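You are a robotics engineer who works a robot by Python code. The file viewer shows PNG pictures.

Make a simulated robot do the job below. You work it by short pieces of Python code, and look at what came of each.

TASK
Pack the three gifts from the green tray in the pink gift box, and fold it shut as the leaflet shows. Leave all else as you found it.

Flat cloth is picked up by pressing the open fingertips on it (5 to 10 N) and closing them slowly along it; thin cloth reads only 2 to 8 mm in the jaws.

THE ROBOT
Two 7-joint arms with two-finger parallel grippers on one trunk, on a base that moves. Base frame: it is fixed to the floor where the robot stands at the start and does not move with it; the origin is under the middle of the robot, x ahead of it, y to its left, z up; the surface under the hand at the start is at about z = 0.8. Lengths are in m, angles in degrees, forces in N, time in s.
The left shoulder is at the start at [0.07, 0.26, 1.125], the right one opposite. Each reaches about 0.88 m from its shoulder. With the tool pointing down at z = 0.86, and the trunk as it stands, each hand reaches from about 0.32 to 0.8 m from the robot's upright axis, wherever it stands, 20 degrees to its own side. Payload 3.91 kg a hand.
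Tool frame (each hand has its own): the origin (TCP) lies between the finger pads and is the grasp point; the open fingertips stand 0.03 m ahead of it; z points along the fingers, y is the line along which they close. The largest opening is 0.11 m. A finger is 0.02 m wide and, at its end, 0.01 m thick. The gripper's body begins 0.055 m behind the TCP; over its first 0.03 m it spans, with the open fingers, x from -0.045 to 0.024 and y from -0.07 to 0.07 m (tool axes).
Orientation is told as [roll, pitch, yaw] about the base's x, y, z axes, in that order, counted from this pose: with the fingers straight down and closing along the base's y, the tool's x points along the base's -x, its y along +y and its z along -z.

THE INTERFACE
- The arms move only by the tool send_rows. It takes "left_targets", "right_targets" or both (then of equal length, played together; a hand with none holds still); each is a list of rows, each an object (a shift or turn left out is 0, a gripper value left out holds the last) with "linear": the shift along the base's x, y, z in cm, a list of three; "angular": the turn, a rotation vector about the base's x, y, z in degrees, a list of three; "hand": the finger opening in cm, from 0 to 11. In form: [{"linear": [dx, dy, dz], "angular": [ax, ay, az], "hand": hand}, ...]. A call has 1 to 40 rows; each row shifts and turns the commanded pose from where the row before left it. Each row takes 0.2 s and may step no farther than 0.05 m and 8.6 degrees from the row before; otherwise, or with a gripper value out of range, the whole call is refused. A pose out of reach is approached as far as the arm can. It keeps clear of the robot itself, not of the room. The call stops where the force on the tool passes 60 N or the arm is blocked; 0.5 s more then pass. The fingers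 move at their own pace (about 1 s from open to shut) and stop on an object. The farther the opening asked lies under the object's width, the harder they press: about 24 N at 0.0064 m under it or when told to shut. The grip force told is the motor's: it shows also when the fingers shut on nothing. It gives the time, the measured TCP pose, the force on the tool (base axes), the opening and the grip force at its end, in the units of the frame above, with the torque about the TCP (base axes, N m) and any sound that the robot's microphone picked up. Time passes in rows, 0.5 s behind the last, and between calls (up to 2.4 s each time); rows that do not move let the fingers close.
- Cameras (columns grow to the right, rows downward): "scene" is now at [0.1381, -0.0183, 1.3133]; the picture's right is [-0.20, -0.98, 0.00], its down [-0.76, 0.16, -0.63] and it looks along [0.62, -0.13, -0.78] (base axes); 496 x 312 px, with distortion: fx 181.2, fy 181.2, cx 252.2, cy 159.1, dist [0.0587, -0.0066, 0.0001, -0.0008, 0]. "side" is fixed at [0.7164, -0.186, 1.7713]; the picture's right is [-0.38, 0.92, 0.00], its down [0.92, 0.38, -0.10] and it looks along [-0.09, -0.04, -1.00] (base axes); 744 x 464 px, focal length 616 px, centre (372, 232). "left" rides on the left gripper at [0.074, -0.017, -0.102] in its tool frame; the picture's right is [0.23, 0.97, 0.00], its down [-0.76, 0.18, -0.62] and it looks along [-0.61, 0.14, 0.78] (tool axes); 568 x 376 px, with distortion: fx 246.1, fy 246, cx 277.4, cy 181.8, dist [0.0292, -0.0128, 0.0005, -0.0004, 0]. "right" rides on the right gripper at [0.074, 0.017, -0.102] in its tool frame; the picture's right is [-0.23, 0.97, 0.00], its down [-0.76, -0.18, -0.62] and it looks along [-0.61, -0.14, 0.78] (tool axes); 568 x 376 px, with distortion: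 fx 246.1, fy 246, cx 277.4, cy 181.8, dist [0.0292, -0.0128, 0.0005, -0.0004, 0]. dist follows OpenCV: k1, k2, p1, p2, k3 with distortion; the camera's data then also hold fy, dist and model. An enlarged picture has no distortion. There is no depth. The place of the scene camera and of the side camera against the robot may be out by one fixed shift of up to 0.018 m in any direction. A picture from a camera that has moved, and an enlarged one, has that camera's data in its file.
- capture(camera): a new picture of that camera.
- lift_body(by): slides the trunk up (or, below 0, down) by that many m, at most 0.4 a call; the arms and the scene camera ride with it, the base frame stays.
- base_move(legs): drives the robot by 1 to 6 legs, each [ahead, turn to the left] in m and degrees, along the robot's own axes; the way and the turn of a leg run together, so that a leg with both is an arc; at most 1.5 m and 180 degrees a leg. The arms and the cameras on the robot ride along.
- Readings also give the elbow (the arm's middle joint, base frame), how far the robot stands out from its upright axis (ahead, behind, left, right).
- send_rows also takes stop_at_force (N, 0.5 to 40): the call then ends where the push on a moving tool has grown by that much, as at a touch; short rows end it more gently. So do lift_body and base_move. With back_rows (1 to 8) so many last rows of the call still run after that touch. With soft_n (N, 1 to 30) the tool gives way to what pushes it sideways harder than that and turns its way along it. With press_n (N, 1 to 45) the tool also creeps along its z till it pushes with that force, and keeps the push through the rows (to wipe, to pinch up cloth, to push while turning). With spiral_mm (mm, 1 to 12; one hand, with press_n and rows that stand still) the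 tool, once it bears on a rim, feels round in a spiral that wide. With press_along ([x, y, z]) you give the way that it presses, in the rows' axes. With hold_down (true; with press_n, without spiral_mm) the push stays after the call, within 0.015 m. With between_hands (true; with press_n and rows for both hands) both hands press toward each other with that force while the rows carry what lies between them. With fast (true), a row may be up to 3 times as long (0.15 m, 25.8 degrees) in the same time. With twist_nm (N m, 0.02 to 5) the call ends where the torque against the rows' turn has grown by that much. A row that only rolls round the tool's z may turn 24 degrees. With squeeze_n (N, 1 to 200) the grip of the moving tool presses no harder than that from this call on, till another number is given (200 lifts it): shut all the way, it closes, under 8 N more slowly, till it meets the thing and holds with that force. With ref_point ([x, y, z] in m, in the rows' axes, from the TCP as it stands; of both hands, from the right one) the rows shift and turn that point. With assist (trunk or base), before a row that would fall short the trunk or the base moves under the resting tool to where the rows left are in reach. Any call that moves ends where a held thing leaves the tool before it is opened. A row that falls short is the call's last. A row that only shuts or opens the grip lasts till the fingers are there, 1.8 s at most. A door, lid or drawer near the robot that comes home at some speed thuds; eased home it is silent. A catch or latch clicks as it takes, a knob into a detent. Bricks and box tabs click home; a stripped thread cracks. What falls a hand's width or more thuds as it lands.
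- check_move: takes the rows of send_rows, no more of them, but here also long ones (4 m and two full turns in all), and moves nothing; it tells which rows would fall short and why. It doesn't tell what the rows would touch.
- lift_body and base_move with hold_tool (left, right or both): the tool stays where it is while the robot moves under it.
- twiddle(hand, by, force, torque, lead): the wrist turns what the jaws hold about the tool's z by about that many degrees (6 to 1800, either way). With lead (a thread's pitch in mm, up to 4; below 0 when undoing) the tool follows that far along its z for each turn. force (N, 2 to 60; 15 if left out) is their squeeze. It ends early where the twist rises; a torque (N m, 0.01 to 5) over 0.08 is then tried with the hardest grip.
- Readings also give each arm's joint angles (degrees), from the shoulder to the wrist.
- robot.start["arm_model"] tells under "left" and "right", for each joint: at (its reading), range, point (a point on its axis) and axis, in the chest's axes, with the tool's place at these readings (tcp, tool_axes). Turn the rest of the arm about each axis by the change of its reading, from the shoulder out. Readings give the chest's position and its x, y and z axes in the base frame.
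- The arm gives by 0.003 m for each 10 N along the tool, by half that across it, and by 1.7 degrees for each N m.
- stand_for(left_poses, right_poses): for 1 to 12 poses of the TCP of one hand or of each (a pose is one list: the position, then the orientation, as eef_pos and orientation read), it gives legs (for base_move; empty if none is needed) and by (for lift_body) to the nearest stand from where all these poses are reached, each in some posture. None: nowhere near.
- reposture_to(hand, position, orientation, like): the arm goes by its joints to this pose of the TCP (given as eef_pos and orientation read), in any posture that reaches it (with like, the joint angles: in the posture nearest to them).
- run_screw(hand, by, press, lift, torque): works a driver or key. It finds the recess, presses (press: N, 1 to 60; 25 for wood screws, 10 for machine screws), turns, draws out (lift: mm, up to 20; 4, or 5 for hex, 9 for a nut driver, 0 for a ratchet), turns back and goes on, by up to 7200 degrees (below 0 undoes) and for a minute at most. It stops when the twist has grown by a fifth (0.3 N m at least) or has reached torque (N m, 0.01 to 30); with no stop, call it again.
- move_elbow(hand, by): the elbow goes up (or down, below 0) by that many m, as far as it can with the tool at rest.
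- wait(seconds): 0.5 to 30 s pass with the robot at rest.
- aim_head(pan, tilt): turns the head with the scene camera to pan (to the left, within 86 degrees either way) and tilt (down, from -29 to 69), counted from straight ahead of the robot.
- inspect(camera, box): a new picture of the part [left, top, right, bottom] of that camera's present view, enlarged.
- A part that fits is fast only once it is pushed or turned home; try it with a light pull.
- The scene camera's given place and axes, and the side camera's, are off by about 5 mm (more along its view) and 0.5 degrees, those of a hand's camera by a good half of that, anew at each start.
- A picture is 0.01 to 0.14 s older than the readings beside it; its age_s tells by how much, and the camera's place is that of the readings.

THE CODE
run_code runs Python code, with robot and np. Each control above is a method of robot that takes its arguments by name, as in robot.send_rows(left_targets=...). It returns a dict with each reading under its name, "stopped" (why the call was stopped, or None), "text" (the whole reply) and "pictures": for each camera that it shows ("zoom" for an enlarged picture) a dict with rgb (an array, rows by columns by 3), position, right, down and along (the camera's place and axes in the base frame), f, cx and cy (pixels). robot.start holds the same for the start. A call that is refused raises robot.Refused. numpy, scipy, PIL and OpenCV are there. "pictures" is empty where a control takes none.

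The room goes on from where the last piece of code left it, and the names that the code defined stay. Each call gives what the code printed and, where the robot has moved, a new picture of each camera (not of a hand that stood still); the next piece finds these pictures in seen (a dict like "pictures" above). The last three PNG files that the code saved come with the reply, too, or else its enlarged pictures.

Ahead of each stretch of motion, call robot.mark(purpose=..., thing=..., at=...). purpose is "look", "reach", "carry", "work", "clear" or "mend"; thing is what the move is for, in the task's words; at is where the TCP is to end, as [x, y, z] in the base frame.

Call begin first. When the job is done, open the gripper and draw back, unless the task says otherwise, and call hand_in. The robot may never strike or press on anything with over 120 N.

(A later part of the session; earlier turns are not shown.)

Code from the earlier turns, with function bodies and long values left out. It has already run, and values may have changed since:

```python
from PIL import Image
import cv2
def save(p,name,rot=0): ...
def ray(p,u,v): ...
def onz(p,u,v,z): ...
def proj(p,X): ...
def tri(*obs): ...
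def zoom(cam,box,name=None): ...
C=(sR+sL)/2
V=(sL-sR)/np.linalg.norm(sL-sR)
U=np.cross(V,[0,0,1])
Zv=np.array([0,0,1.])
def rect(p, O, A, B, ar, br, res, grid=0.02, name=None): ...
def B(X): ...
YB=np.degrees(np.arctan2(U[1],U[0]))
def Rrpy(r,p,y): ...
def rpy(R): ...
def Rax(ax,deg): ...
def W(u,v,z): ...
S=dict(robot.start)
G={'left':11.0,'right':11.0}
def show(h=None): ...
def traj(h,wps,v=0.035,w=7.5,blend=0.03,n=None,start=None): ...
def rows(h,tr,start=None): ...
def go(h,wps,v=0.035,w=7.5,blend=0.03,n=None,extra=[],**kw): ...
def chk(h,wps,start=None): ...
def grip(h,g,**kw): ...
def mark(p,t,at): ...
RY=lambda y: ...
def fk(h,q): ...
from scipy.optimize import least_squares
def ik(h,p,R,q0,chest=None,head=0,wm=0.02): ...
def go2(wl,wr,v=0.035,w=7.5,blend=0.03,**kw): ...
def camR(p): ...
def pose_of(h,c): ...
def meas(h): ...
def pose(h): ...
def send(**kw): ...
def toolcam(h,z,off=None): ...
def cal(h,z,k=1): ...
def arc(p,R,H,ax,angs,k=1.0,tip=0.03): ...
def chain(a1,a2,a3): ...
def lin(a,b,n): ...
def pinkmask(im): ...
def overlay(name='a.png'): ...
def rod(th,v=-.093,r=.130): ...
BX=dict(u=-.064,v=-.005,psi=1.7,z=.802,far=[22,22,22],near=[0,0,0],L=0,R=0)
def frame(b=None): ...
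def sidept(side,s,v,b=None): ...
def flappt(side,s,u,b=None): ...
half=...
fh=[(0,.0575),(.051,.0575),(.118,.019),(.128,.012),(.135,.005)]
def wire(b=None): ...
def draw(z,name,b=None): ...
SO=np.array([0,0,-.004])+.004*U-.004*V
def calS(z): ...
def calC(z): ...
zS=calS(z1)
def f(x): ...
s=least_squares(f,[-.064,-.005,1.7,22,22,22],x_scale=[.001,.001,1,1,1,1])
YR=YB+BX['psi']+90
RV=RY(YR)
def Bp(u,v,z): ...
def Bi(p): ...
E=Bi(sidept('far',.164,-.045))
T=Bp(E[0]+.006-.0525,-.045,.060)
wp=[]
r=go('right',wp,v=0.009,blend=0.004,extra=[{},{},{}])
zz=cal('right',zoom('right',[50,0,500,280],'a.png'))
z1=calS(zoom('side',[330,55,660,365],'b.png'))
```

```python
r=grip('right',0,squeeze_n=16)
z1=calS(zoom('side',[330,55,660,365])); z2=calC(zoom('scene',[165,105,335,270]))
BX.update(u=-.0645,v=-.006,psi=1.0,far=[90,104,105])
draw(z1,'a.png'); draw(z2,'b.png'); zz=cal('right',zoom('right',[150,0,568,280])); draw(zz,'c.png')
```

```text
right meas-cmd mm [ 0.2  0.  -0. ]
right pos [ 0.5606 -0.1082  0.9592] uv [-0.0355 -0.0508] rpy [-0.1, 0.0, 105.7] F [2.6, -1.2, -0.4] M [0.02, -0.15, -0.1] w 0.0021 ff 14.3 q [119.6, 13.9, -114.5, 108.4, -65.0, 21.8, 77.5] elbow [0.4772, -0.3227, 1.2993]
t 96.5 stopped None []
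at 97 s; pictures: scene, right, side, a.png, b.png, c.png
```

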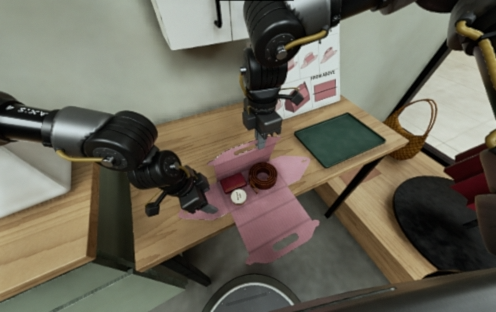

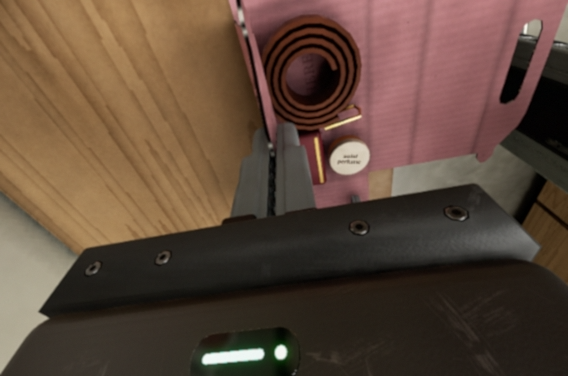

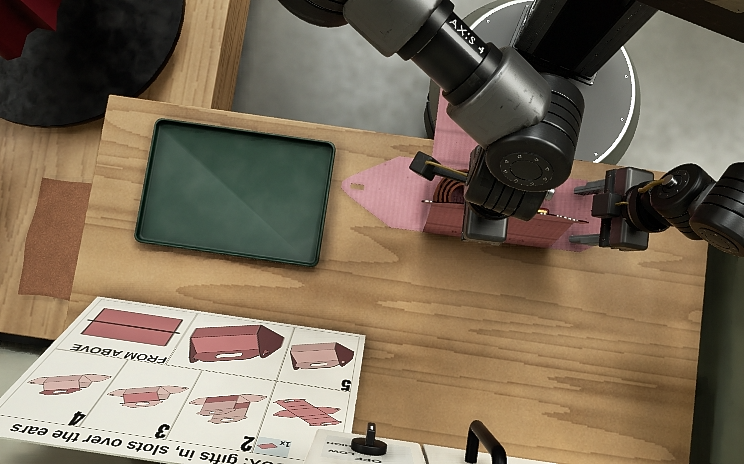

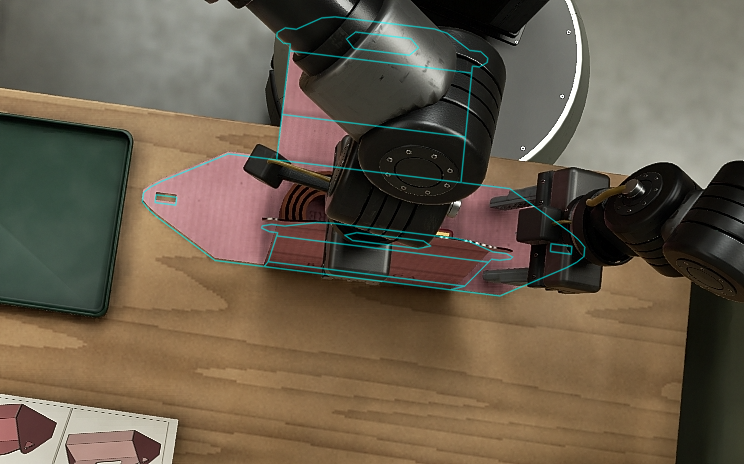

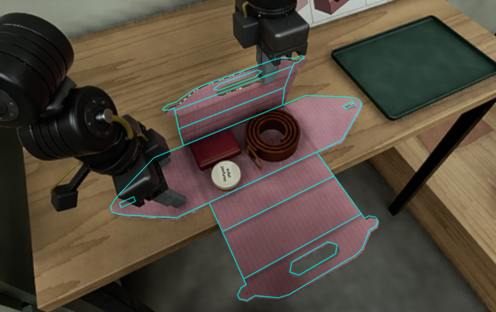

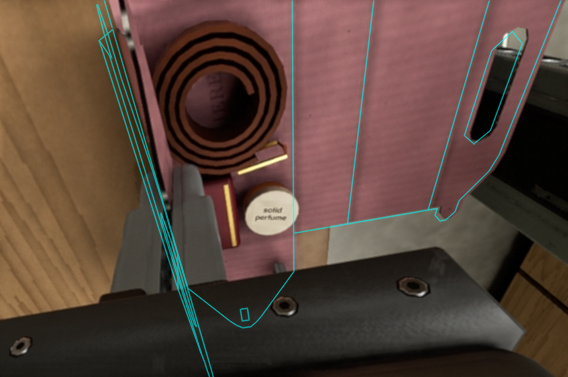

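```python
from scipy.spatial import cKDTree
from PIL import ImageDraw
BX.update(far=[92,112,90]); O,Ub,Vb=frame()
def boxpts(lo,hi,res=.003):
    ax=[np.linspace(a,b,max(2,int((b-a)/res)+1)) for a,b in zip(lo,hi)]; g=np.stack(np.meshgrid(*ax,indexing='ij'),-1).reshape(-1,3)
    return g[(np.isclose(g,lo)|np.isclose(g,hi)).any(1)]
def gparts(h,w):
    cy=-.017 if h=='left' else .017; P={}
    f=np.vstack([boxpts((-.01,0,.011),(.01,.010,.03),.002),boxpts((-.012,0,-.055),(.012,.016,.011),.002)])+[0,w/2,0]
    P['f+']=f; P['f-']=f*[1,-1,1]
    P['body']=np.vstack([boxpts((-.045,-.07,-.085),(.024,.07,-.055),.005),boxpts((-.05,-.07,-.135),(.03,.07,-.085),.006),boxpts((-.055,-.055,-.31),(.055,.055,-.135),.01)])
    P['cam']=boxpts((.062,cy-.022,-.137),(.104,cy+.022,-.09),.005)
    return P
def inpoly(poly,pts): 
    c=(np.array(poly)*1000).astype(np.float32); return np.array([cv2.pointPolygonTest(c,(float(a*1000),float(b*1000)),False)>=0 for a,b in pts])
g=np.stack(np.meshgrid(np.arange(0,.1641,.002),np.arange(-.114,.1141,.002)),-1).reshape(-1,2); SG=g[inpoly(half+[(s,-v) for s,v in half[::-1]],g)]
g=np.stack(np.meshgrid(np.arange(0,.1351,.002),np.arange(-.058,.0581,.002)),-1).reshape(-1,2); FG=g[inpoly(fh+[(s,-v) for s,v in fh[::-1]],g)]
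def cloud(part,b):
    O,u_,v_=frame(b)
    if part in 'LR': ss=np.unique(FG[:,0]); P=np.array([flappt(part,s,0,b) for s in ss]); return P[np.searchsorted(ss,FG[:,0])]+FG[:,1:]*u_
    ss=np.unique(SG[:,0]); P=np.array([sidept(part,s,0,b) for s in ss]); return P[np.searchsorted(ss,SG[:,0])]+SG[:,1:]*v_
def tabled(X):
    u=(X-C)@U; return np.hypot(np.maximum(-.157-u,0),np.maximum(X[:,2]-.800,0)).min()
def clear(h,p,R,w,b=None,parts=('near',),other=None):
    b=b or BX; P={k:p+x@R.T for k,x in gparts(h,w/100).items()}; s=''
    for part in parts:
        t=cKDTree(cloud(part,b)); s+=' |%s '%part+' '.join('%s %.0f'%(k,t.query(x)[0].min()*1000) for k,x in P.items())
    s+=' |table '+' '.join('%s %.0f'%(k,tabled(x)*1000) for k,x in P.items())
    if other:
        oh,op,oR,ow=other; t=cKDTree(np.vstack([op+x@oR.T for x in gparts(oh,ow/100).values()])); s+=' |other %.0f'%(t.query(np.vstack(list(P.values())))[0].min()*1000)
    return s
YL=YB+BX['psi']+270; RL0=Rax(-Ub,45)@RY(YL)
print(RL0[:,1]@Ub)
def fork(th,rho,w,s=.098,vc=.0985,back=.030):
    # the lower (near) pad's upper edge, 'back' behind the tip, lies on the panel's left edge
    R=RL0@Rax([0,0,1],rho); X=Bp(-.0575-s*np.cos(np.radians(th))-.002*np.sin(np.radians(th)),vc,s*np.sin(np.radians(th))-.002*np.cos(np.radians(th)))
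    return X-R@np.array([-.010,-w/200,.03-back]),R,w
print(fork(0,60,7)[1][:,1])
q=S['left_joint angles']
for th,rho,w_ in [(-5,60,7),(0,60,7),(20,50,6.5),(40,36,5.5),(60,21,4.2),(80,6,2.8),(90,0,2.0)]:
    p,R,w_=fork(th,rho,w_); t=max(th,0); q,e1,e2=ik('left',p,R,q)
    print(th,Bi(p),clear('left',p,R,w_,dict(BX,near=[t,t,t]),other=('right',*pose('right'),0.2)),q,e1)
```

```text
1.0
[ 0.6446 -0.4577  0.6124]
-5 [-0.1288  0.0806  0.0074]  |near f+ 4 f- 7 body 37 cam 83 |table f+ 12 f- 45 body 39 cam 12 |other 149 [ 67.  19. -98. 138. -47. -52.  44.] 0.0
0 [-0.1293  0.0806  0.0159]  |near f+ 13 f- 1 body 43 cam 89 |table f+ 19 f- 46 body 45 cam 21 |other 144 [  70.   18. -100.  139.  -47.  -52.   48.] 0.0
20 [-0.1217  0.0854  0.0447]  |near f+ 22 f- 1 body 33 cam 105 |table f+ 39 f- 44 body 66 cam 42 |other 119 [  81.   16. -105.  142.  -44.  -49.   66.] 0.0
40 [-0.1057  0.0928  0.0672]  |near f+ 27 f- 1 body 25 cam 111 |table f+ 54 f- 44 body 85 cam 57 |other 99 [  87.   19. -106.  144.  -42.  -45.   82.] 0.0
60 [-0.085   0.0998  0.0826]  |near f+ 26 f- 2 body 19 cam 105 |table f+ 62 f- 52 body 100 cam 70 |other 102 [  89.   23. -104.  143.  -42.  -39.   95.] 0.0
80 [-0.0615  0.1045  0.0902]  |near f+ 22 f- 2 body 16 cam 102 |table f+ 65 f- 62 body 112 cam 80 |other 117 [ 88.  28. -99. 141. -44. -33. 107.] 0.0
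90 [-0.0495  0.1056  0.0909]  |near f+ 18 f- 2 body 16 cam 102 |table f+ 65 f- 65 body 115 cam 83 |other 124 [ 86.  29. -97. 139. -45. -31. 110.] 0.0
at 97 s; pictures: none, as the robot has not moved
```

```python
f0=fork(-4,60,7,back=.033); p,R=pose('left')
ent=[(p+[0,0,.025],None,None),(f0[0]+.058*Vb+[0,0,.010]-.003*Ub,f0[1],7),(f0[0]+.035*Vb,None,None),f0]
SW=[(0,60,7),(10,55,6.8),(20,50,6.5),(30,43,6),(40,36,5.5),(50,28,4.8),(60,21,4.2),(70,13,3.4),(80,6,2.6),(90,0,1.6)]
sw=[fork(*a,back=.033) for a in SW]
for p,R,w_ in traj('left',ent,v=.02,w=6,blend=.01): print(Bi(p),clear('left',p,R,w_,parts=('near','L')))
r=chk('left',ent+sw)
```

```text
[-0.0011  0.1465  0.0382]  |near f+ 95 f- 35 body 107 cam 172 |L f+ 7 f- 6 body 82 cam 96 |table f+ 9 f- 8 body 83 cam 89
[-0.0014  0.1465  0.0501]  |near f+ 97 f- 41 body 118 cam 179 |L f+ 19 f- 18 body 93 cam 107 |table f+ 21 f- 20 body 95 cam 101
[-0.0088  0.1459  0.0546]  |near f+ 91 f- 42 body 122 cam 181 |L f+ 24 f- 21 body 96 cam 109 |table f+ 26 f- 23 body 96 cam 101
[-0.0202  0.145   0.0511]  |near f+ 79 f- 39 body 118 cam 179 |L f+ 23 f- 16 body 90 cam 102 |table f+ 25 f- 18 body 88 cam 92
[-0.0316  0.1442  0.0476]  |near f+ 67 f- 37 body 114 cam 176 |L f+ 21 f- 12 body 85 cam 96 |table f+ 23 f- 12 body 80 cam 83
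[-0.043   0.1433  0.0441]  |near f+ 54 f- 35 body 111 cam 172 |L f+ 20 f- 15 body 81 cam 89 |table f+ 22 f- 7 body 72 cam 74
[-0.0544  0.1424  0.0406]  |near f+ 43 f- 34 body 107 cam 168 |L f+ 19 f- 23 body 78 cam 83 |table f+ 21 f- 1 body 66 cam 65
[-0.0658  0.1415  0.0371]  |near f+ 33 f- 34 body 104 cam 163 |L f+ 18 f- 32 body 76 cam 77 |table f+ 20 f- 0 body 60 cam 57
[-0.0773  0.1407  0.0336]  |near f+ 26 f- 34 body 97 cam 158 |L f+ 17 f- 42 body 74 cam 71 |table f+ 19 f- 8 body 55 cam 50
[-0.0887  0.1398  0.0302]  |near f+ 21 f- 35 body 93 cam 154 |L f+ 16 f- 51 body 73 cam 66 |table f+ 18 f- 17 body 51 cam 43
[-0.1001  0.1389  0.0267]  |near f+ 18 f- 36 body 90 cam 149 |L f+ 19 f- 59 body 72 cam 62 |table f+ 18 f- 25 body 49 cam 36
[-0.1115  0.138   0.0232]  |near f+ 16 f- 38 body 88 cam 144 |L f+ 27 f- 68 body 73 cam 58 |table f+ 17 f- 34 body 47 cam 31
[-0.1229  0.1372  0.0197]  |near f+ 14 f- 40 body 85 cam 140 |L f+ 39 f- 77 body 75 cam 55 |table f+ 17 f- 43 body 47 cam 26
[-0.1307  0.132   0.0152]  |near f+ 12 f- 39 body 79 cam 131 |L f+ 49 f- 83 body 74 cam 50 |table f+ 19 f- 48 body 47 cam 20
[-0.1294  0.1157  0.0086]  |near f+ 5 f- 32 body 63 cam 113 |L f+ 49 f- 81 body 66 cam 38 |table f+ 14 f- 46 body 41 cam 14
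[-0.129   0.0973  0.0069]  |near f+ 4 f- 19 body 48 cam 97 |L f+ 55 f- 80 body 64 cam 31 |table f+ 12 f- 46 body 39 cam 12
[-0.129   0.0847  0.0069]  |near f+ 4 f- 10 body 39 cam 86 |L f+ 60 f- 80 body 64 cam 27 |table f+ 12 f- 45 body 39 cam 12
[-0.129   0.0785  0.0069]  |near f+ 4 f- 6 body 35 cam 82 |L f+ 63 f- 80 body 64 cam 25 |table f+ 12 f- 45 body 39 cam 12
left hand would fall short: row 2 (row 2: joint 4 at its end (1 is at the shoulder); short by 0.034 m and 16.0 degrees; another posture of the arm reaches the last pose; with assist the robot looks for a place from which the rows are in reach)
at 97 s; pictures: scene, side
```

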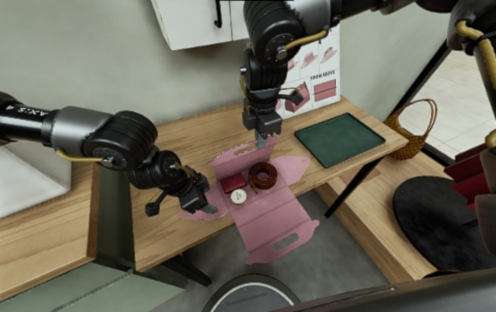

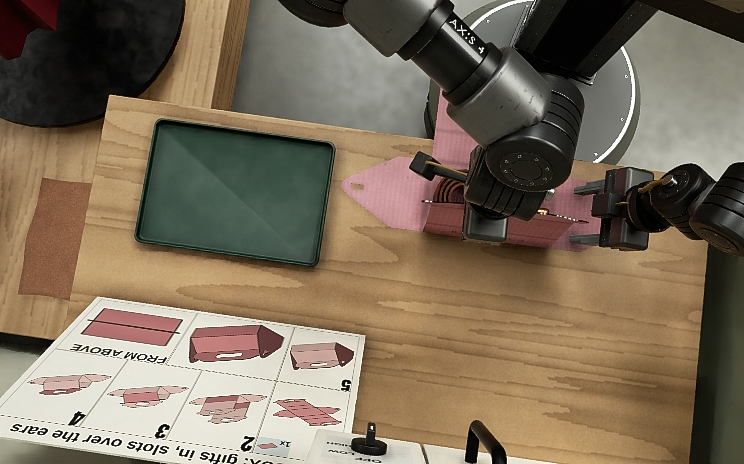

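```python
def fork(th,rho,w,s=.098,vc=.0985,back=.033):
    R=Rax(Zv,np.interp(th,[0,50,90],[-14,-12,0]))@RL0@Rax([0,0,1],rho); X=Bp(-.0575-s*np.cos(np.radians(th))-.002*np.sin(np.radians(th)),vc,s*np.sin(np.radians(th))-.002*np.cos(np.radians(th)))
    return X-R@np.array([-.010,-w/200,.03-back]),R,w
f0=fork(-4,60,7.6); p,R=pose('left')
ent=[(p+[0,0,.035],None,None),(f0[0]+.056*Vb+[0,0,.028]+.004*Ub,f0[1],7.6),(f0[0]+.04*Vb,None,None),f0]
SW=[(0,60,7.6),(10,55,7.0),(20,50,6.5),(30,43,6),(40,36,5.5),(50,28,4.8),(60,21,4.2),(70,13,3.4),(80,6,2.6),(90,0,1.6)]
sw=[fork(*a) for a in SW]
tr=traj('left',ent,v=.02,w=6,blend=.01)
for p,R,w_ in tr[::2]: print(Bi(p),clear('left',p,R,w_,parts=('near','L')))
for a,(p,R,w_) in zip(SW,sw): print(a,clear('left',p,R,w_,dict(BX,near=[a[0]]*3),parts=('near','far')))
r=chk('left',tr+sw)
```

```text
[-0.0011  0.1465  0.0382]  |near f+ 95 f- 35 body 107 cam 172 |L f+ 7 f- 6 body 82 cam 96 |table f+ 9 f- 8 body 83 cam 89
[-0.0033  0.1461  0.065 ]  |near f+ 100 f- 51 body 132 cam 189 |L f+ 34 f- 33 body 108 cam 121 |table f+ 36 f- 35 body 109 cam 115
[-0.0219  0.1433  0.062 ]  |near f+ 81 f- 46 body 129 cam 185 |L f+ 34 f- 27 body 100 cam 110 |table f+ 36 f- 29 body 98 cam 101
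[-0.0411  0.1403  0.0575]  |near f+ 62 f- 43 body 125 cam 178 |L f+ 33 f- 24 body 93 cam 97 |table f+ 35 f- 20 body 85 cam 86
[-0.0604  0.1373  0.053 ]  |near f+ 46 f- 39 body 121 cam 168 |L f+ 33 f- 32 body 87 cam 84 |table f+ 35 f- 13 body 72 cam 72
[-0.0797  0.1343  0.0485]  |near f+ 35 f- 37 body 114 cam 157 |L f+ 34 f- 45 body 83 cam 72 |table f+ 36 f- 13 body 62 cam 61
[-0.0989  0.1313  0.044 ]  |near f+ 34 f- 35 body 107 cam 145 |L f+ 38 f- 57 body 80 cam 60 |table f+ 36 f- 25 body 52 cam 52
[-0.1182  0.1284  0.0395]  |near f+ 35 f- 34 body 101 cam 132 |L f+ 56 f- 69 body 79 cam 48 |table f+ 37 f- 36 body 45 cam 45
[-0.1315  0.119   0.0234]  |near f+ 22 f- 32 body 81 cam 110 |L f+ 65 f- 75 body 69 cam 30 |table f+ 33 f- 42 body 36 cam 28
[-0.1336  0.0896  0.0088]  |near f+ 7 f- 19 body 51 cam 78 |L f+ 69 f- 73 body 59 cam 12 |table f+ 26 f- 40 body 31 cam 14
[-0.1336  0.0706  0.0088]  |near f+ 7 f- 6 body 39 cam 64 |L f+ 77 f- 73 body 59 cam 12 |table f+ 26 f- 40 body 30 cam 14
(0, 60, 7.6)  |near f+ 14 f- 1 body 44 cam 69 |far f+ 129 f- 182 body 73 cam 85 |table f+ 30 f- 42 body 34 cam 21
(10, 55, 7.0)  |near f+ 14 f- 1 body 41 cam 82 |far f+ 121 f- 176 body 71 cam 89 |table f+ 33 f- 45 body 44 cam 30
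(20, 50, 6.5)  |near f+ 16 f- 1 body 36 cam 92 |far f+ 113 f- 168 body 69 cam 93 |table f+ 39 f- 45 body 54 cam 40
(30, 43, 6)  |near f+ 17 f- 1 body 31 cam 100 |far f+ 102 f- 160 body 66 cam 99 |table f+ 45 f- 45 body 65 cam 47
(40, 36, 5.5)  |near f+ 19 f- 1 body 27 cam 106 |far f+ 90 f- 150 body 55 cam 101 |table f+ 52 f- 44 body 76 cam 55
(50, 28, 4.8)  |near f+ 19 f- 1 body 22 cam 110 |far f+ 80 f- 138 body 44 cam 103 |table f+ 56 f- 47 body 86 cam 61
(60, 21, 4.2)  |near f+ 21 f- 2 body 18 cam 107 |far f+ 72 f- 128 body 37 cam 109 |table f+ 60 f- 51 body 96 cam 68
(70, 13, 3.4)  |near f+ 20 f- 2 body 15 cam 103 |far f+ 68 f- 118 body 32 cam 116 |table f+ 62 f- 55 body 104 cam 73
(80, 6, 2.6)  |near f+ 18 f- 2 body 13 cam 101 |far f+ 63 f- 105 body 25 cam 122 |table f+ 63 f- 60 body 109 cam 78
(90, 0, 1.6)  |near f+ 14 f- 2 body 13 cam 100 |far f+ 58 f- 89 body 20 cam 125 |table f+ 63 f- 63 body 113 cam 81
every row is in reach
at 97 s; pictures: scene, side
```

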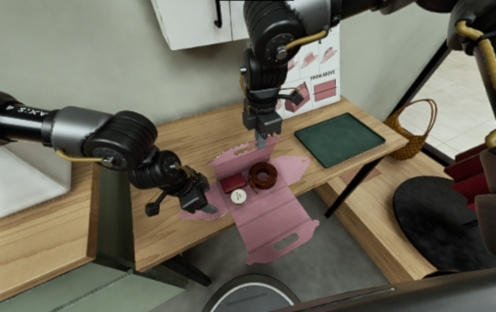

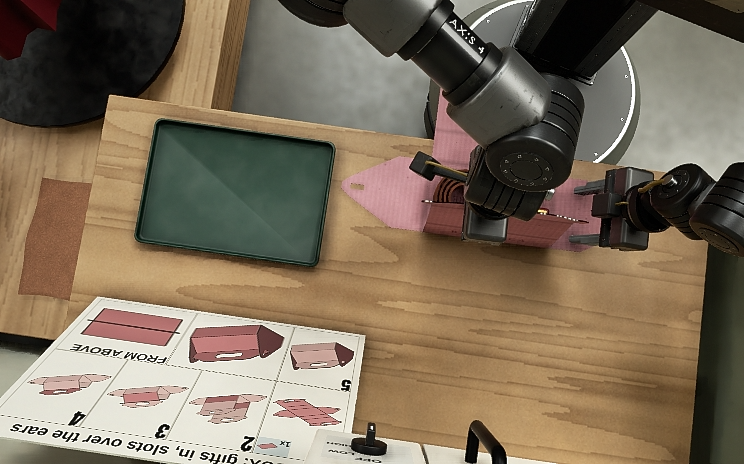

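```python
p,R=pose('right'); mark('work','gift box (hold it down)',p+.006*Ub)
r=send(right_targets=[{'linear':[float(x) for x in .2*Ub]}]*3+[{}],press_n=3,hold_down=True); show('right')
mark('reach','gift box near side',f0[0])
r=go('left',ent[:3],v=.02,w=6,blend=.01); show('right')
z1=calS(zoom('side',[330,55,660,365])); z2=calC(zoom('scene',[165,105,335,270]))
draw(z1,'a.png'); draw(z2,'b.png'); zz=zoom('left',[0,0,450,280]); draw(zz,'c.png')
```

```text
right meas-cmd mm [ 0.7 -0.5  1. ]
right pos [ 0.5672 -0.1069  0.9605] uv [-0.0288 -0.0512] rpy [0.0, 0.0, 105.7] F [1.3, -2.5, 6.9] M [0.04, -0.1, -0.1] w 0.0021 ff 14.2 q [119.4, 13.4, -114.7, 106.7, -65.2, 22.4, 76.4] elbow [0.4765, -0.3197, 1.3002]
t 97.6 stopped None []
left meas-cmd mm [-0.4 -1.3 -1.1]
left pos [ 0.3627 -0.0021  0.8091] uv [-0.2008  0.1012] rpy [40.3, -20.8, -156.4] F [-0.8, 0.7, 0.2] M [0.0, 0.0, -0.01] w 0.0751 ff 0.1 q [69.8, 26.4, -101.1, 138.4, -39.0, -35.8, 26.9] elbow [0.4726, 0.4012, 1.0012]
t 101.8 stopped None []
right pos [ 0.5672 -0.1064  0.9606] uv [-0.0287 -0.0507] rpy [0.0, 0.0, 105.8] F [1.5, 0.4, 2.8] M [-0.17, -0.17, -0.09] w 0.0021 ff 14.0 q [119.5, 13.4, -114.6, 106.8, -65.3, 22.5, 76.4] elbow [0.4765, -0.3197, 1.3002]
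t 101.8 stopped None []
at 102 s; pictures: scene, right, left, side, a.png, b.png, c.png
```

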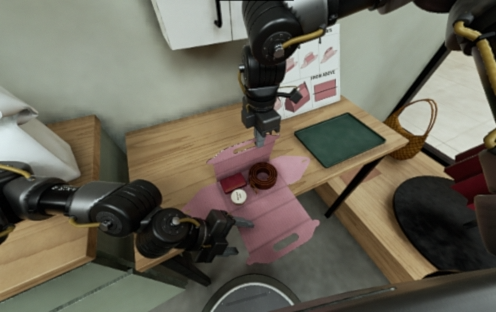

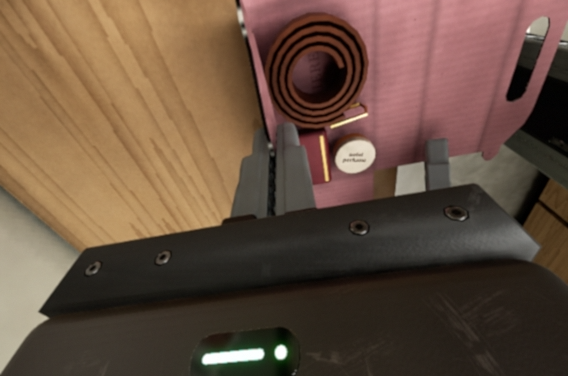

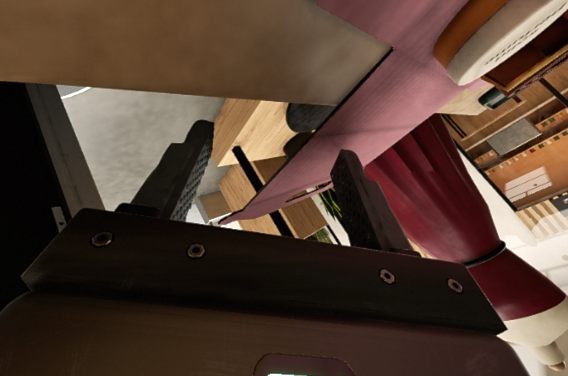

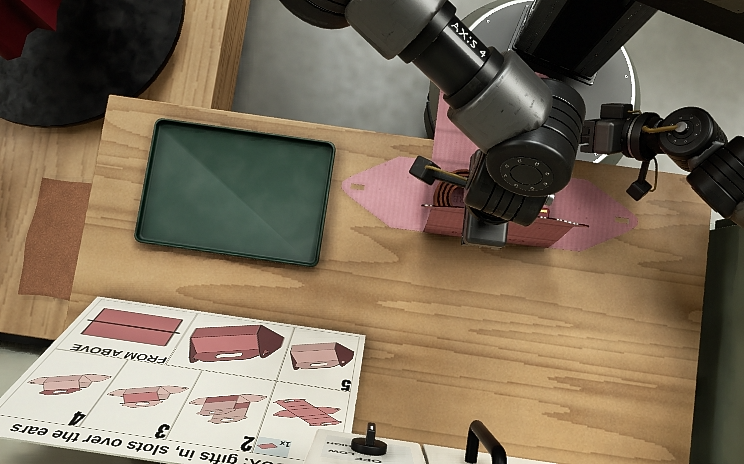

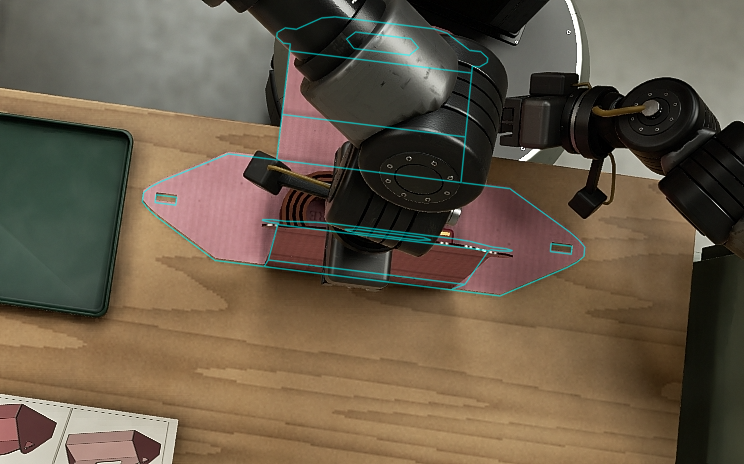

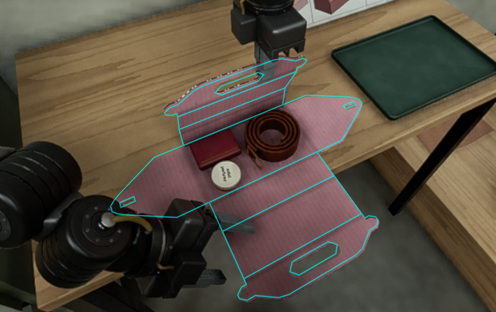

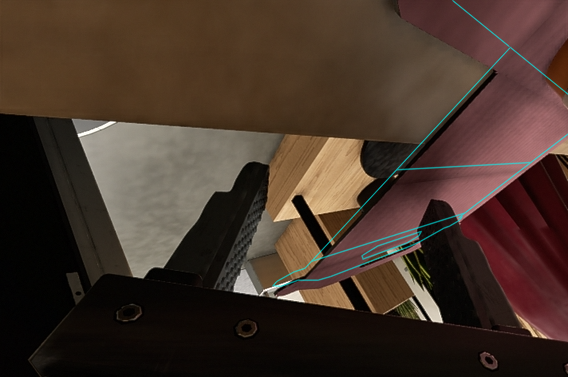

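```python
mark('work','gift box near side',sw[-1][0])
r=go('left',[f0]+sw,v=.009,w=3.5,blend=.003); show('right')
BX.update(near=[90,90,90])
z1=calS(zoom('side',[330,55,660,365])); z2=calC(zoom('scene',[165,105,335,270]))
draw(z1,'a.png'); draw(z2,'b.png'); zz=cal('right',zoom('right',[150,0,568,280])); draw(zz,'c.png')
```

```text
left meas-cmd mm [ 0.  -1.5  0.5]
left pos [0.4448 0.013  0.8912] uv [-0.1176  0.0954] rpy [-0.1, -45.3, -74.6] F [-1.4, 0.6, -1.6] M [0.0, -0.04, -0.02] w 0.0154 ff 0.3 q [88.4, 28.3, -100.7, 139.2, -40.9, -31.6, 109.8] elbow [0.4923, 0.413, 1.1132]
t 108.5 stopped None []
right pos [ 0.5663 -0.1054  0.9606] uv [-0.0293 -0.0495] rpy [-0.1, 0.1, 105.7] F [2.0, -1.7, 3.0] M [0.05, -0.17, -0.1] w 0.0021 ff 14.3 q [119.3, 13.4, -114.7, 106.9, -65.2, 22.1, 76.5] elbow [0.4812, -0.3203, 1.2973]
t 108.5 stopped None []
at 108 s; pictures: scene, left, side, a.png, b.png, c.png
```

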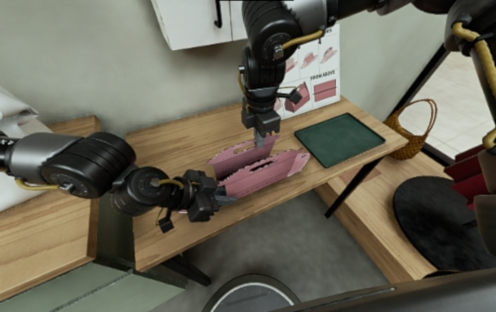

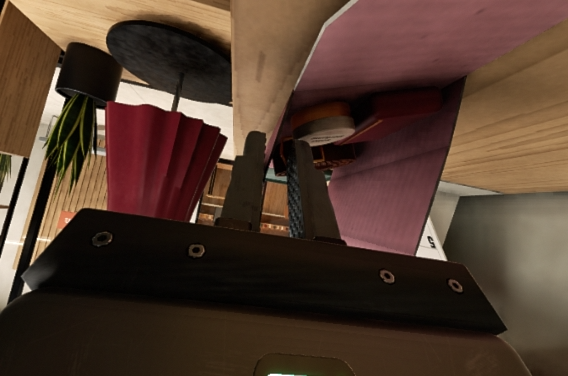

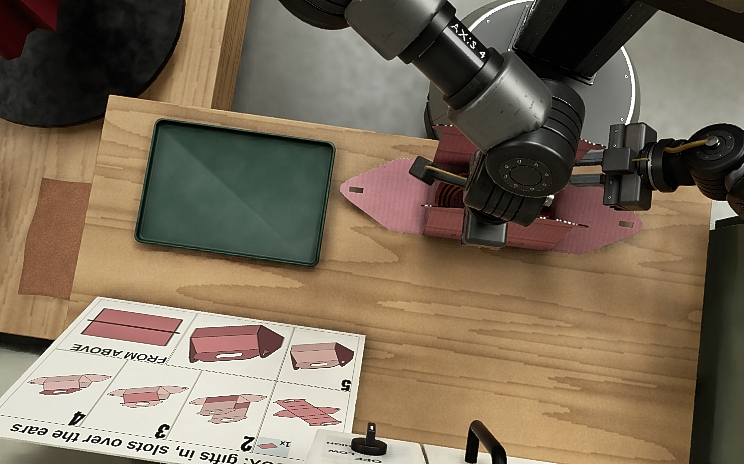

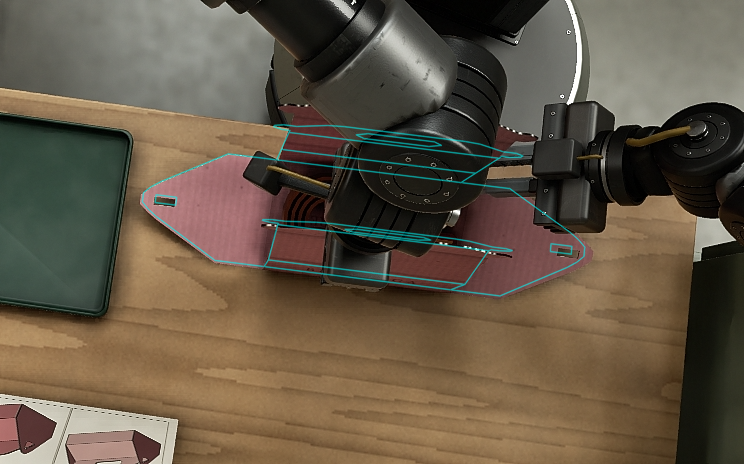

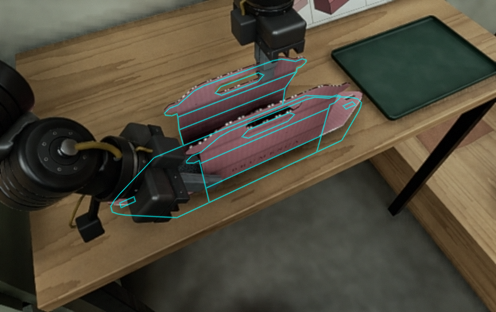

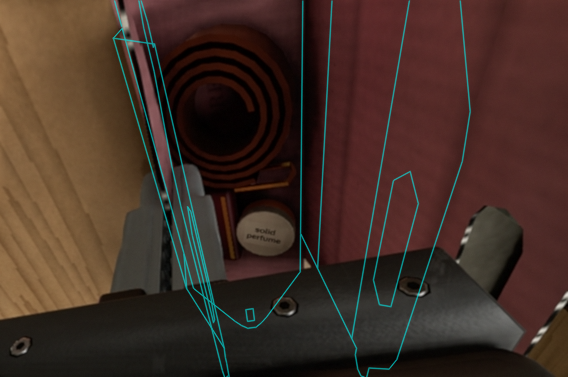

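```python
z1=calS(zoom('side',[330,100,660,290],'a.png')); z2=calC(zoom('scene',[190,125,320,210],'b.png')); zl=zoom('left',[200,0,568,260],'c.png')
```

```text
at 108 s; pictures: a.png, b.png, c.png
```

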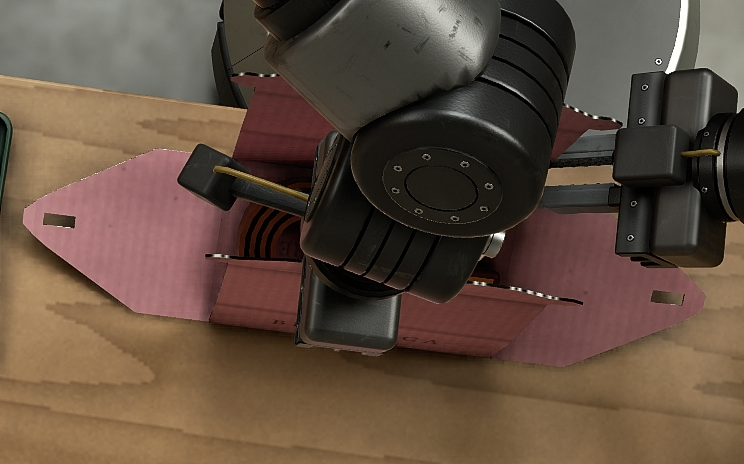

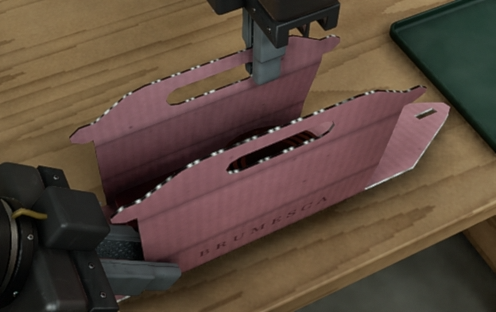

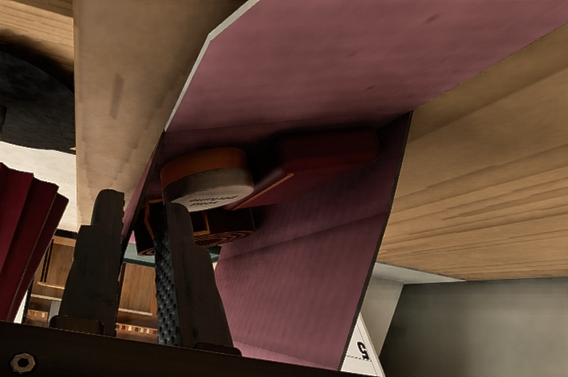

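```python
def frame3(b):
    O,u_,v_=frame(b); Rt=Rax(v_,b.get('tilt',0)); u2=Rt@u_; return O+.0575*u_-.0575*u2,u2,v_,Rt@Zv
def sidept(side,s,v,b=None):
    b=b or BX; O,u2,v_,n_=frame3(b); u_=frame(b)[1]; sg=1 if side=='far' else -1; p=O+sg*.0575*u2+v*v_
    for L,a in zip((.0498,.0705,1),b[side]):
        l=min(max(s,0),L); p=p+l*(sg*u_*np.cos(np.radians(a))+Zv*np.sin(np.radians(a))); s-=L
    return p
def flappt(side,s,u,b=None):
    b=b or BX; O,u_,v_,n_=frame3(b); sg=1 if side=='L' else -1; a=np.radians(b[side])
    return O+sg*.0995*v_+u*u_+s*(sg*v_*np.cos(a)+n_*np.sin(a))
def mpt(m,b): return (flappt if m[0] in 'LR' else sidept)(*m,b)
def fit(obs,keys,reg=0.02):
    get=lambda k: BX[k[0]][k[1]] if isinstance(k,tuple) else BX.get(k,0)
    sc=np.array([.001 if k in ('u','v','z') else 1 for k in keys]); x0=np.array([get(k) for k in keys])/sc
    def mk(x):
        b=dict(BX,far=list(BX['far']),near=list(BX['near']))
        for k,a in zip(keys,x*sc):
            if isinstance(k,tuple): b[k[0]][k[1]]=float(a)
            else: b[k]=float(a)
        return b
    def f(x):
        b=mk(x); out=[]
        for z,uv,m in obs: X=mpt(m,b); out.append((proj(z,X)-uv)/z['f']*((X-z['position'])@z['along'])*1000)
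        return np.r_[np.concatenate(out),reg*(x-x0)]
    s=least_squares(f,x0); print(dict(zip(keys,s.x.round(1).tolist())),'res mm',f(s.x)[:2*len(obs)].round(1)); return mk(s.x)
obs=[(z1,(59,220),('R',.1105,0)),(z1,(667,298),('L',.1105,0)),(z1,(166,150),('R',.051,-.0575)),(z1,(136,312),('R',.051,.0575)),(z1,(562,366),('L',.051,.0575)),
(z1,(232,74),('near',.1365,-.114)),(z1,(622,121),('near',.1365,.114)),(z1,(206,255),('far',.1365,-.114)),(z1,(583,302),('far',.1365,.114)),
(z2,(426,90),('near',.1365,-.114)),(z2,(111,220),('near',.1365,.114)),(z2,(339,41),('far',.1365,-.114)),(z2,(70,138),('far',.1365,.114)),(z2,(426,112),('R',.1105,0)),(z2,(364,187),('near',0,-.0985)),(z2,(414,166),('R',.051,-.0575)),(z2,(379,163),('near',.0498,-.0985)),
(zl,(165,131),('near',0,.0985)),(zl,(411,111),('far',0,.0985)),(zl,(388,211),('far',.0498,.0985)),(zl,(210,41),('L',.051,-.0575))]
BX=fit(obs,['u','v','psi','tilt']+[(s,i) for s in ('far','near') for i in range(3)],reg=.05)
draw(z1,'a.png');draw(z2,'b.png');draw(zl,'c.png')
for h in G: print(h,Bi(pose(h)[0]))
print(Bi(sidept('near',.164,0)),Bi(sidept('far',.164,0)))
```

```text
{'u': -63.4, 'v': -6.3, 'psi': 0.8, 'tilt': 20.4, ('far', 0): 101.6, ('far', 1): 105.5, ('far', 2): 74.5, ('near', 0): 76.6, ('near', 1): 78.5, ('near', 2): 114.6} res mm [-0.  -1.6 -0.1 -2.1 -7.1 -2.8 -1.3 -2.2  0.8 -1.6 -0.3 -1.  -0.8  0.1
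 -0.5 -0.7 -1.6 -0.3  0.  -0.6 -1.2  0.1 -0.2 -1.4 -1.1  0.9  0.2  0.1
 -0.7 -0.9 -0.4 -2.3  1.2 -0.7  1.8 -0.7  4.1 -4.4  1.6 -3.4  2.8 -3.1]
left [-0.0531  0.103   0.089 ]
right [ 0.0333 -0.045   0.159 ]
[-0.0576  0.      0.1974] [0.0403 0.     0.1588]
at 108 s; pictures: a.png, b.png, c.png
```

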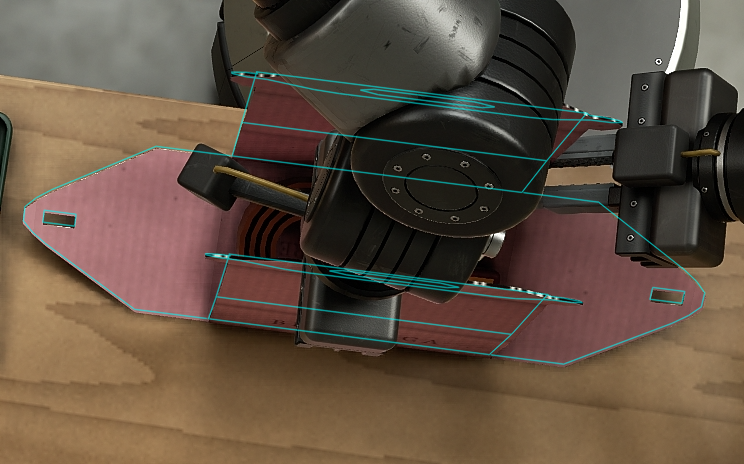

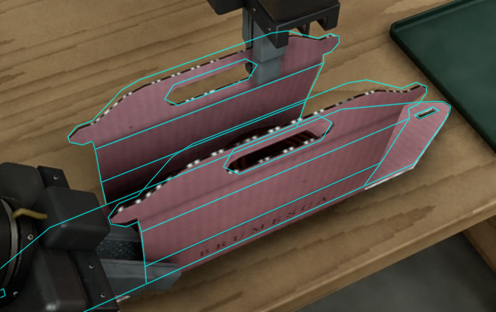

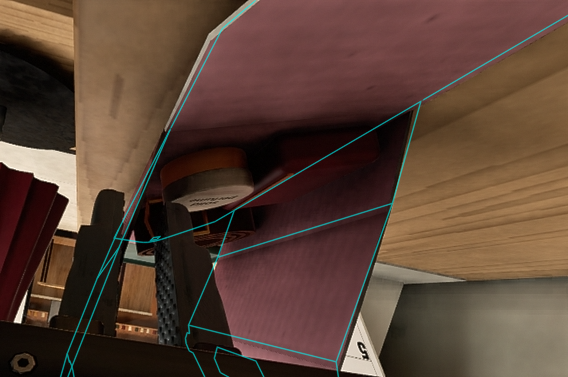

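```python
O,Ub,Vb=frame(); T=Bp(-.054,.103,.052)
mark('mend','gift box near side',T)
r=go('left',[(T,None,1.2)],v=.005); show('right')
BX.update(tilt=0,near=[90,90,90],far=[95,106,90])
z1=calS(zoom('side',[330,100,660,290])); z2=calC(zoom('scene',[190,125,320,225])); zl=zoom('left',[150,0,568,260])
draw(z1,'a.png');draw(z2,'b.png');draw(zl,'c.png')
```

```text
left meas-cmd mm [ 0.6 -0.5  0.8]
left pos [0.4442 0.0128 0.855 ] uv [-0.1182  0.0953] rpy [0.1, -45.2, -74.7] F [-0.3, -0.7, -0.2] M [-0.01, 0.0, -0.01] w 0.0129 ff 1.1 q [81.2, 29.5, -101.2, 136.5, -38.2, -34.3, 101.0] elbow [0.4852, 0.4204, 1.0678]
t 110.6 stopped None []
right pos [ 0.5663 -0.105   0.9605] uv [-0.0292 -0.0491] rpy [-0.1, 0.1, 105.5] F [0.9, 1.0, 2.1] M [-0.11, -0.17, -0.25] w 0.0019 ff 15.4 q [119.3, 13.4, -114.6, 106.8, -65.3, 22.2, 76.7] elbow [0.4812, -0.3203, 1.2973]
t 110.6 stopped None []
at 111 s; pictures: scene, left, side, a.png, b.png, c.png
```

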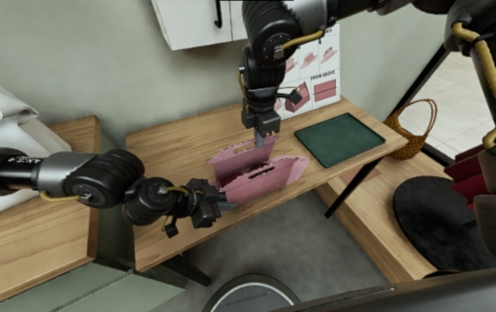

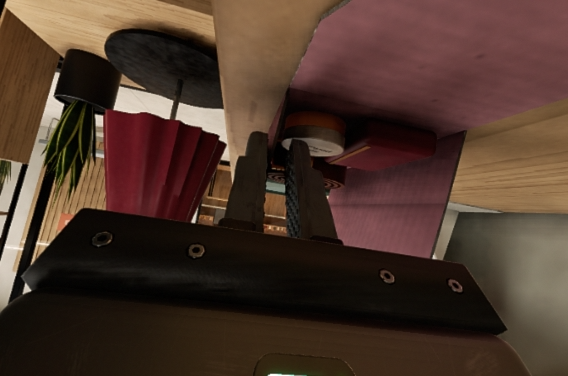

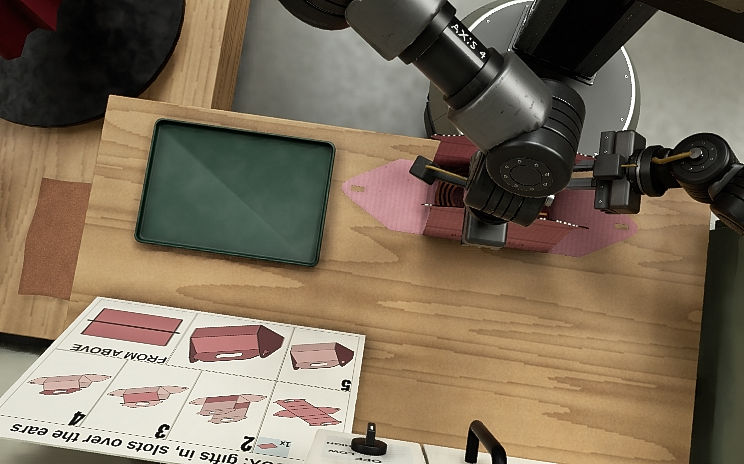

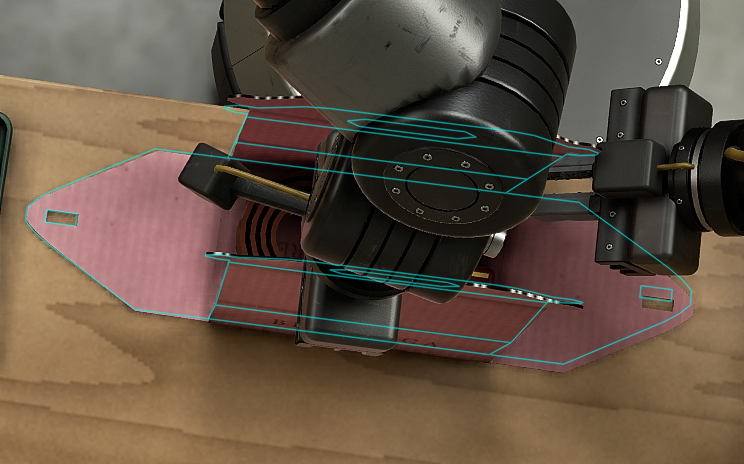

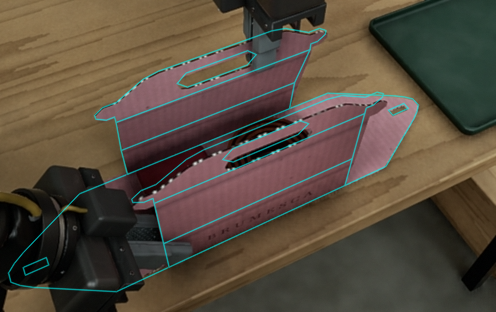

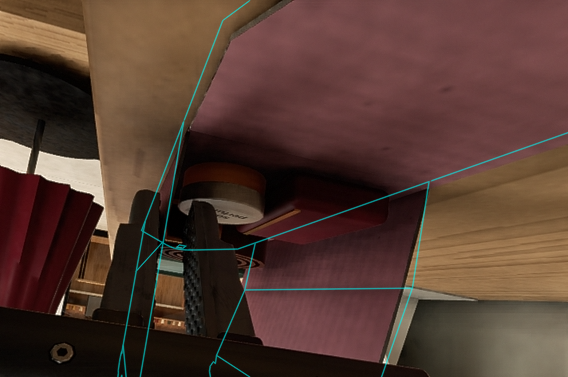

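```python
mark('work','gift box near side',pose('left')[0])
r=grip('left',0,squeeze_n=18); show('right')
z1=calS(zoom('side',[330,100,660,290],'a.png')); z2=calC(zoom('scene',[190,125,320,225],'b.png')); zz=cal('right',zoom('right',[180,0,480,220],'c.png'))
```

```text
left meas-cmd mm [0.2 0.6 0.3]
left pos [0.444  0.0133 0.8552] uv [-0.1183  0.0959] rpy [-0.4, -45.1, -74.6] F [-2.3, -0.1, -0.4] M [-0.11, -0.02, -0.08] w 0.0015 ff 24.0 q [81.2, 29.7, -101.1, 136.4, -38.2, -33.5, 100.8] elbow [0.483, 0.4209, 1.0687]
t 111.6 stopped None []
right pos [ 0.5662 -0.1051  0.9605] uv [-0.0293 -0.0492] rpy [-0.1, 0.1, 105.6] F [0.0, 0.0, 3.9] M [0.01, -0.15, -0.21] w 0.0019 ff 14.2 q [119.3, 13.4, -114.6, 106.8, -65.3, 22.2, 76.7] elbow [0.4812, -0.3203, 1.2973]
t 111.6 stopped None []
at 112 s; pictures: scene, left, side, a.png, b.png, c.png
```

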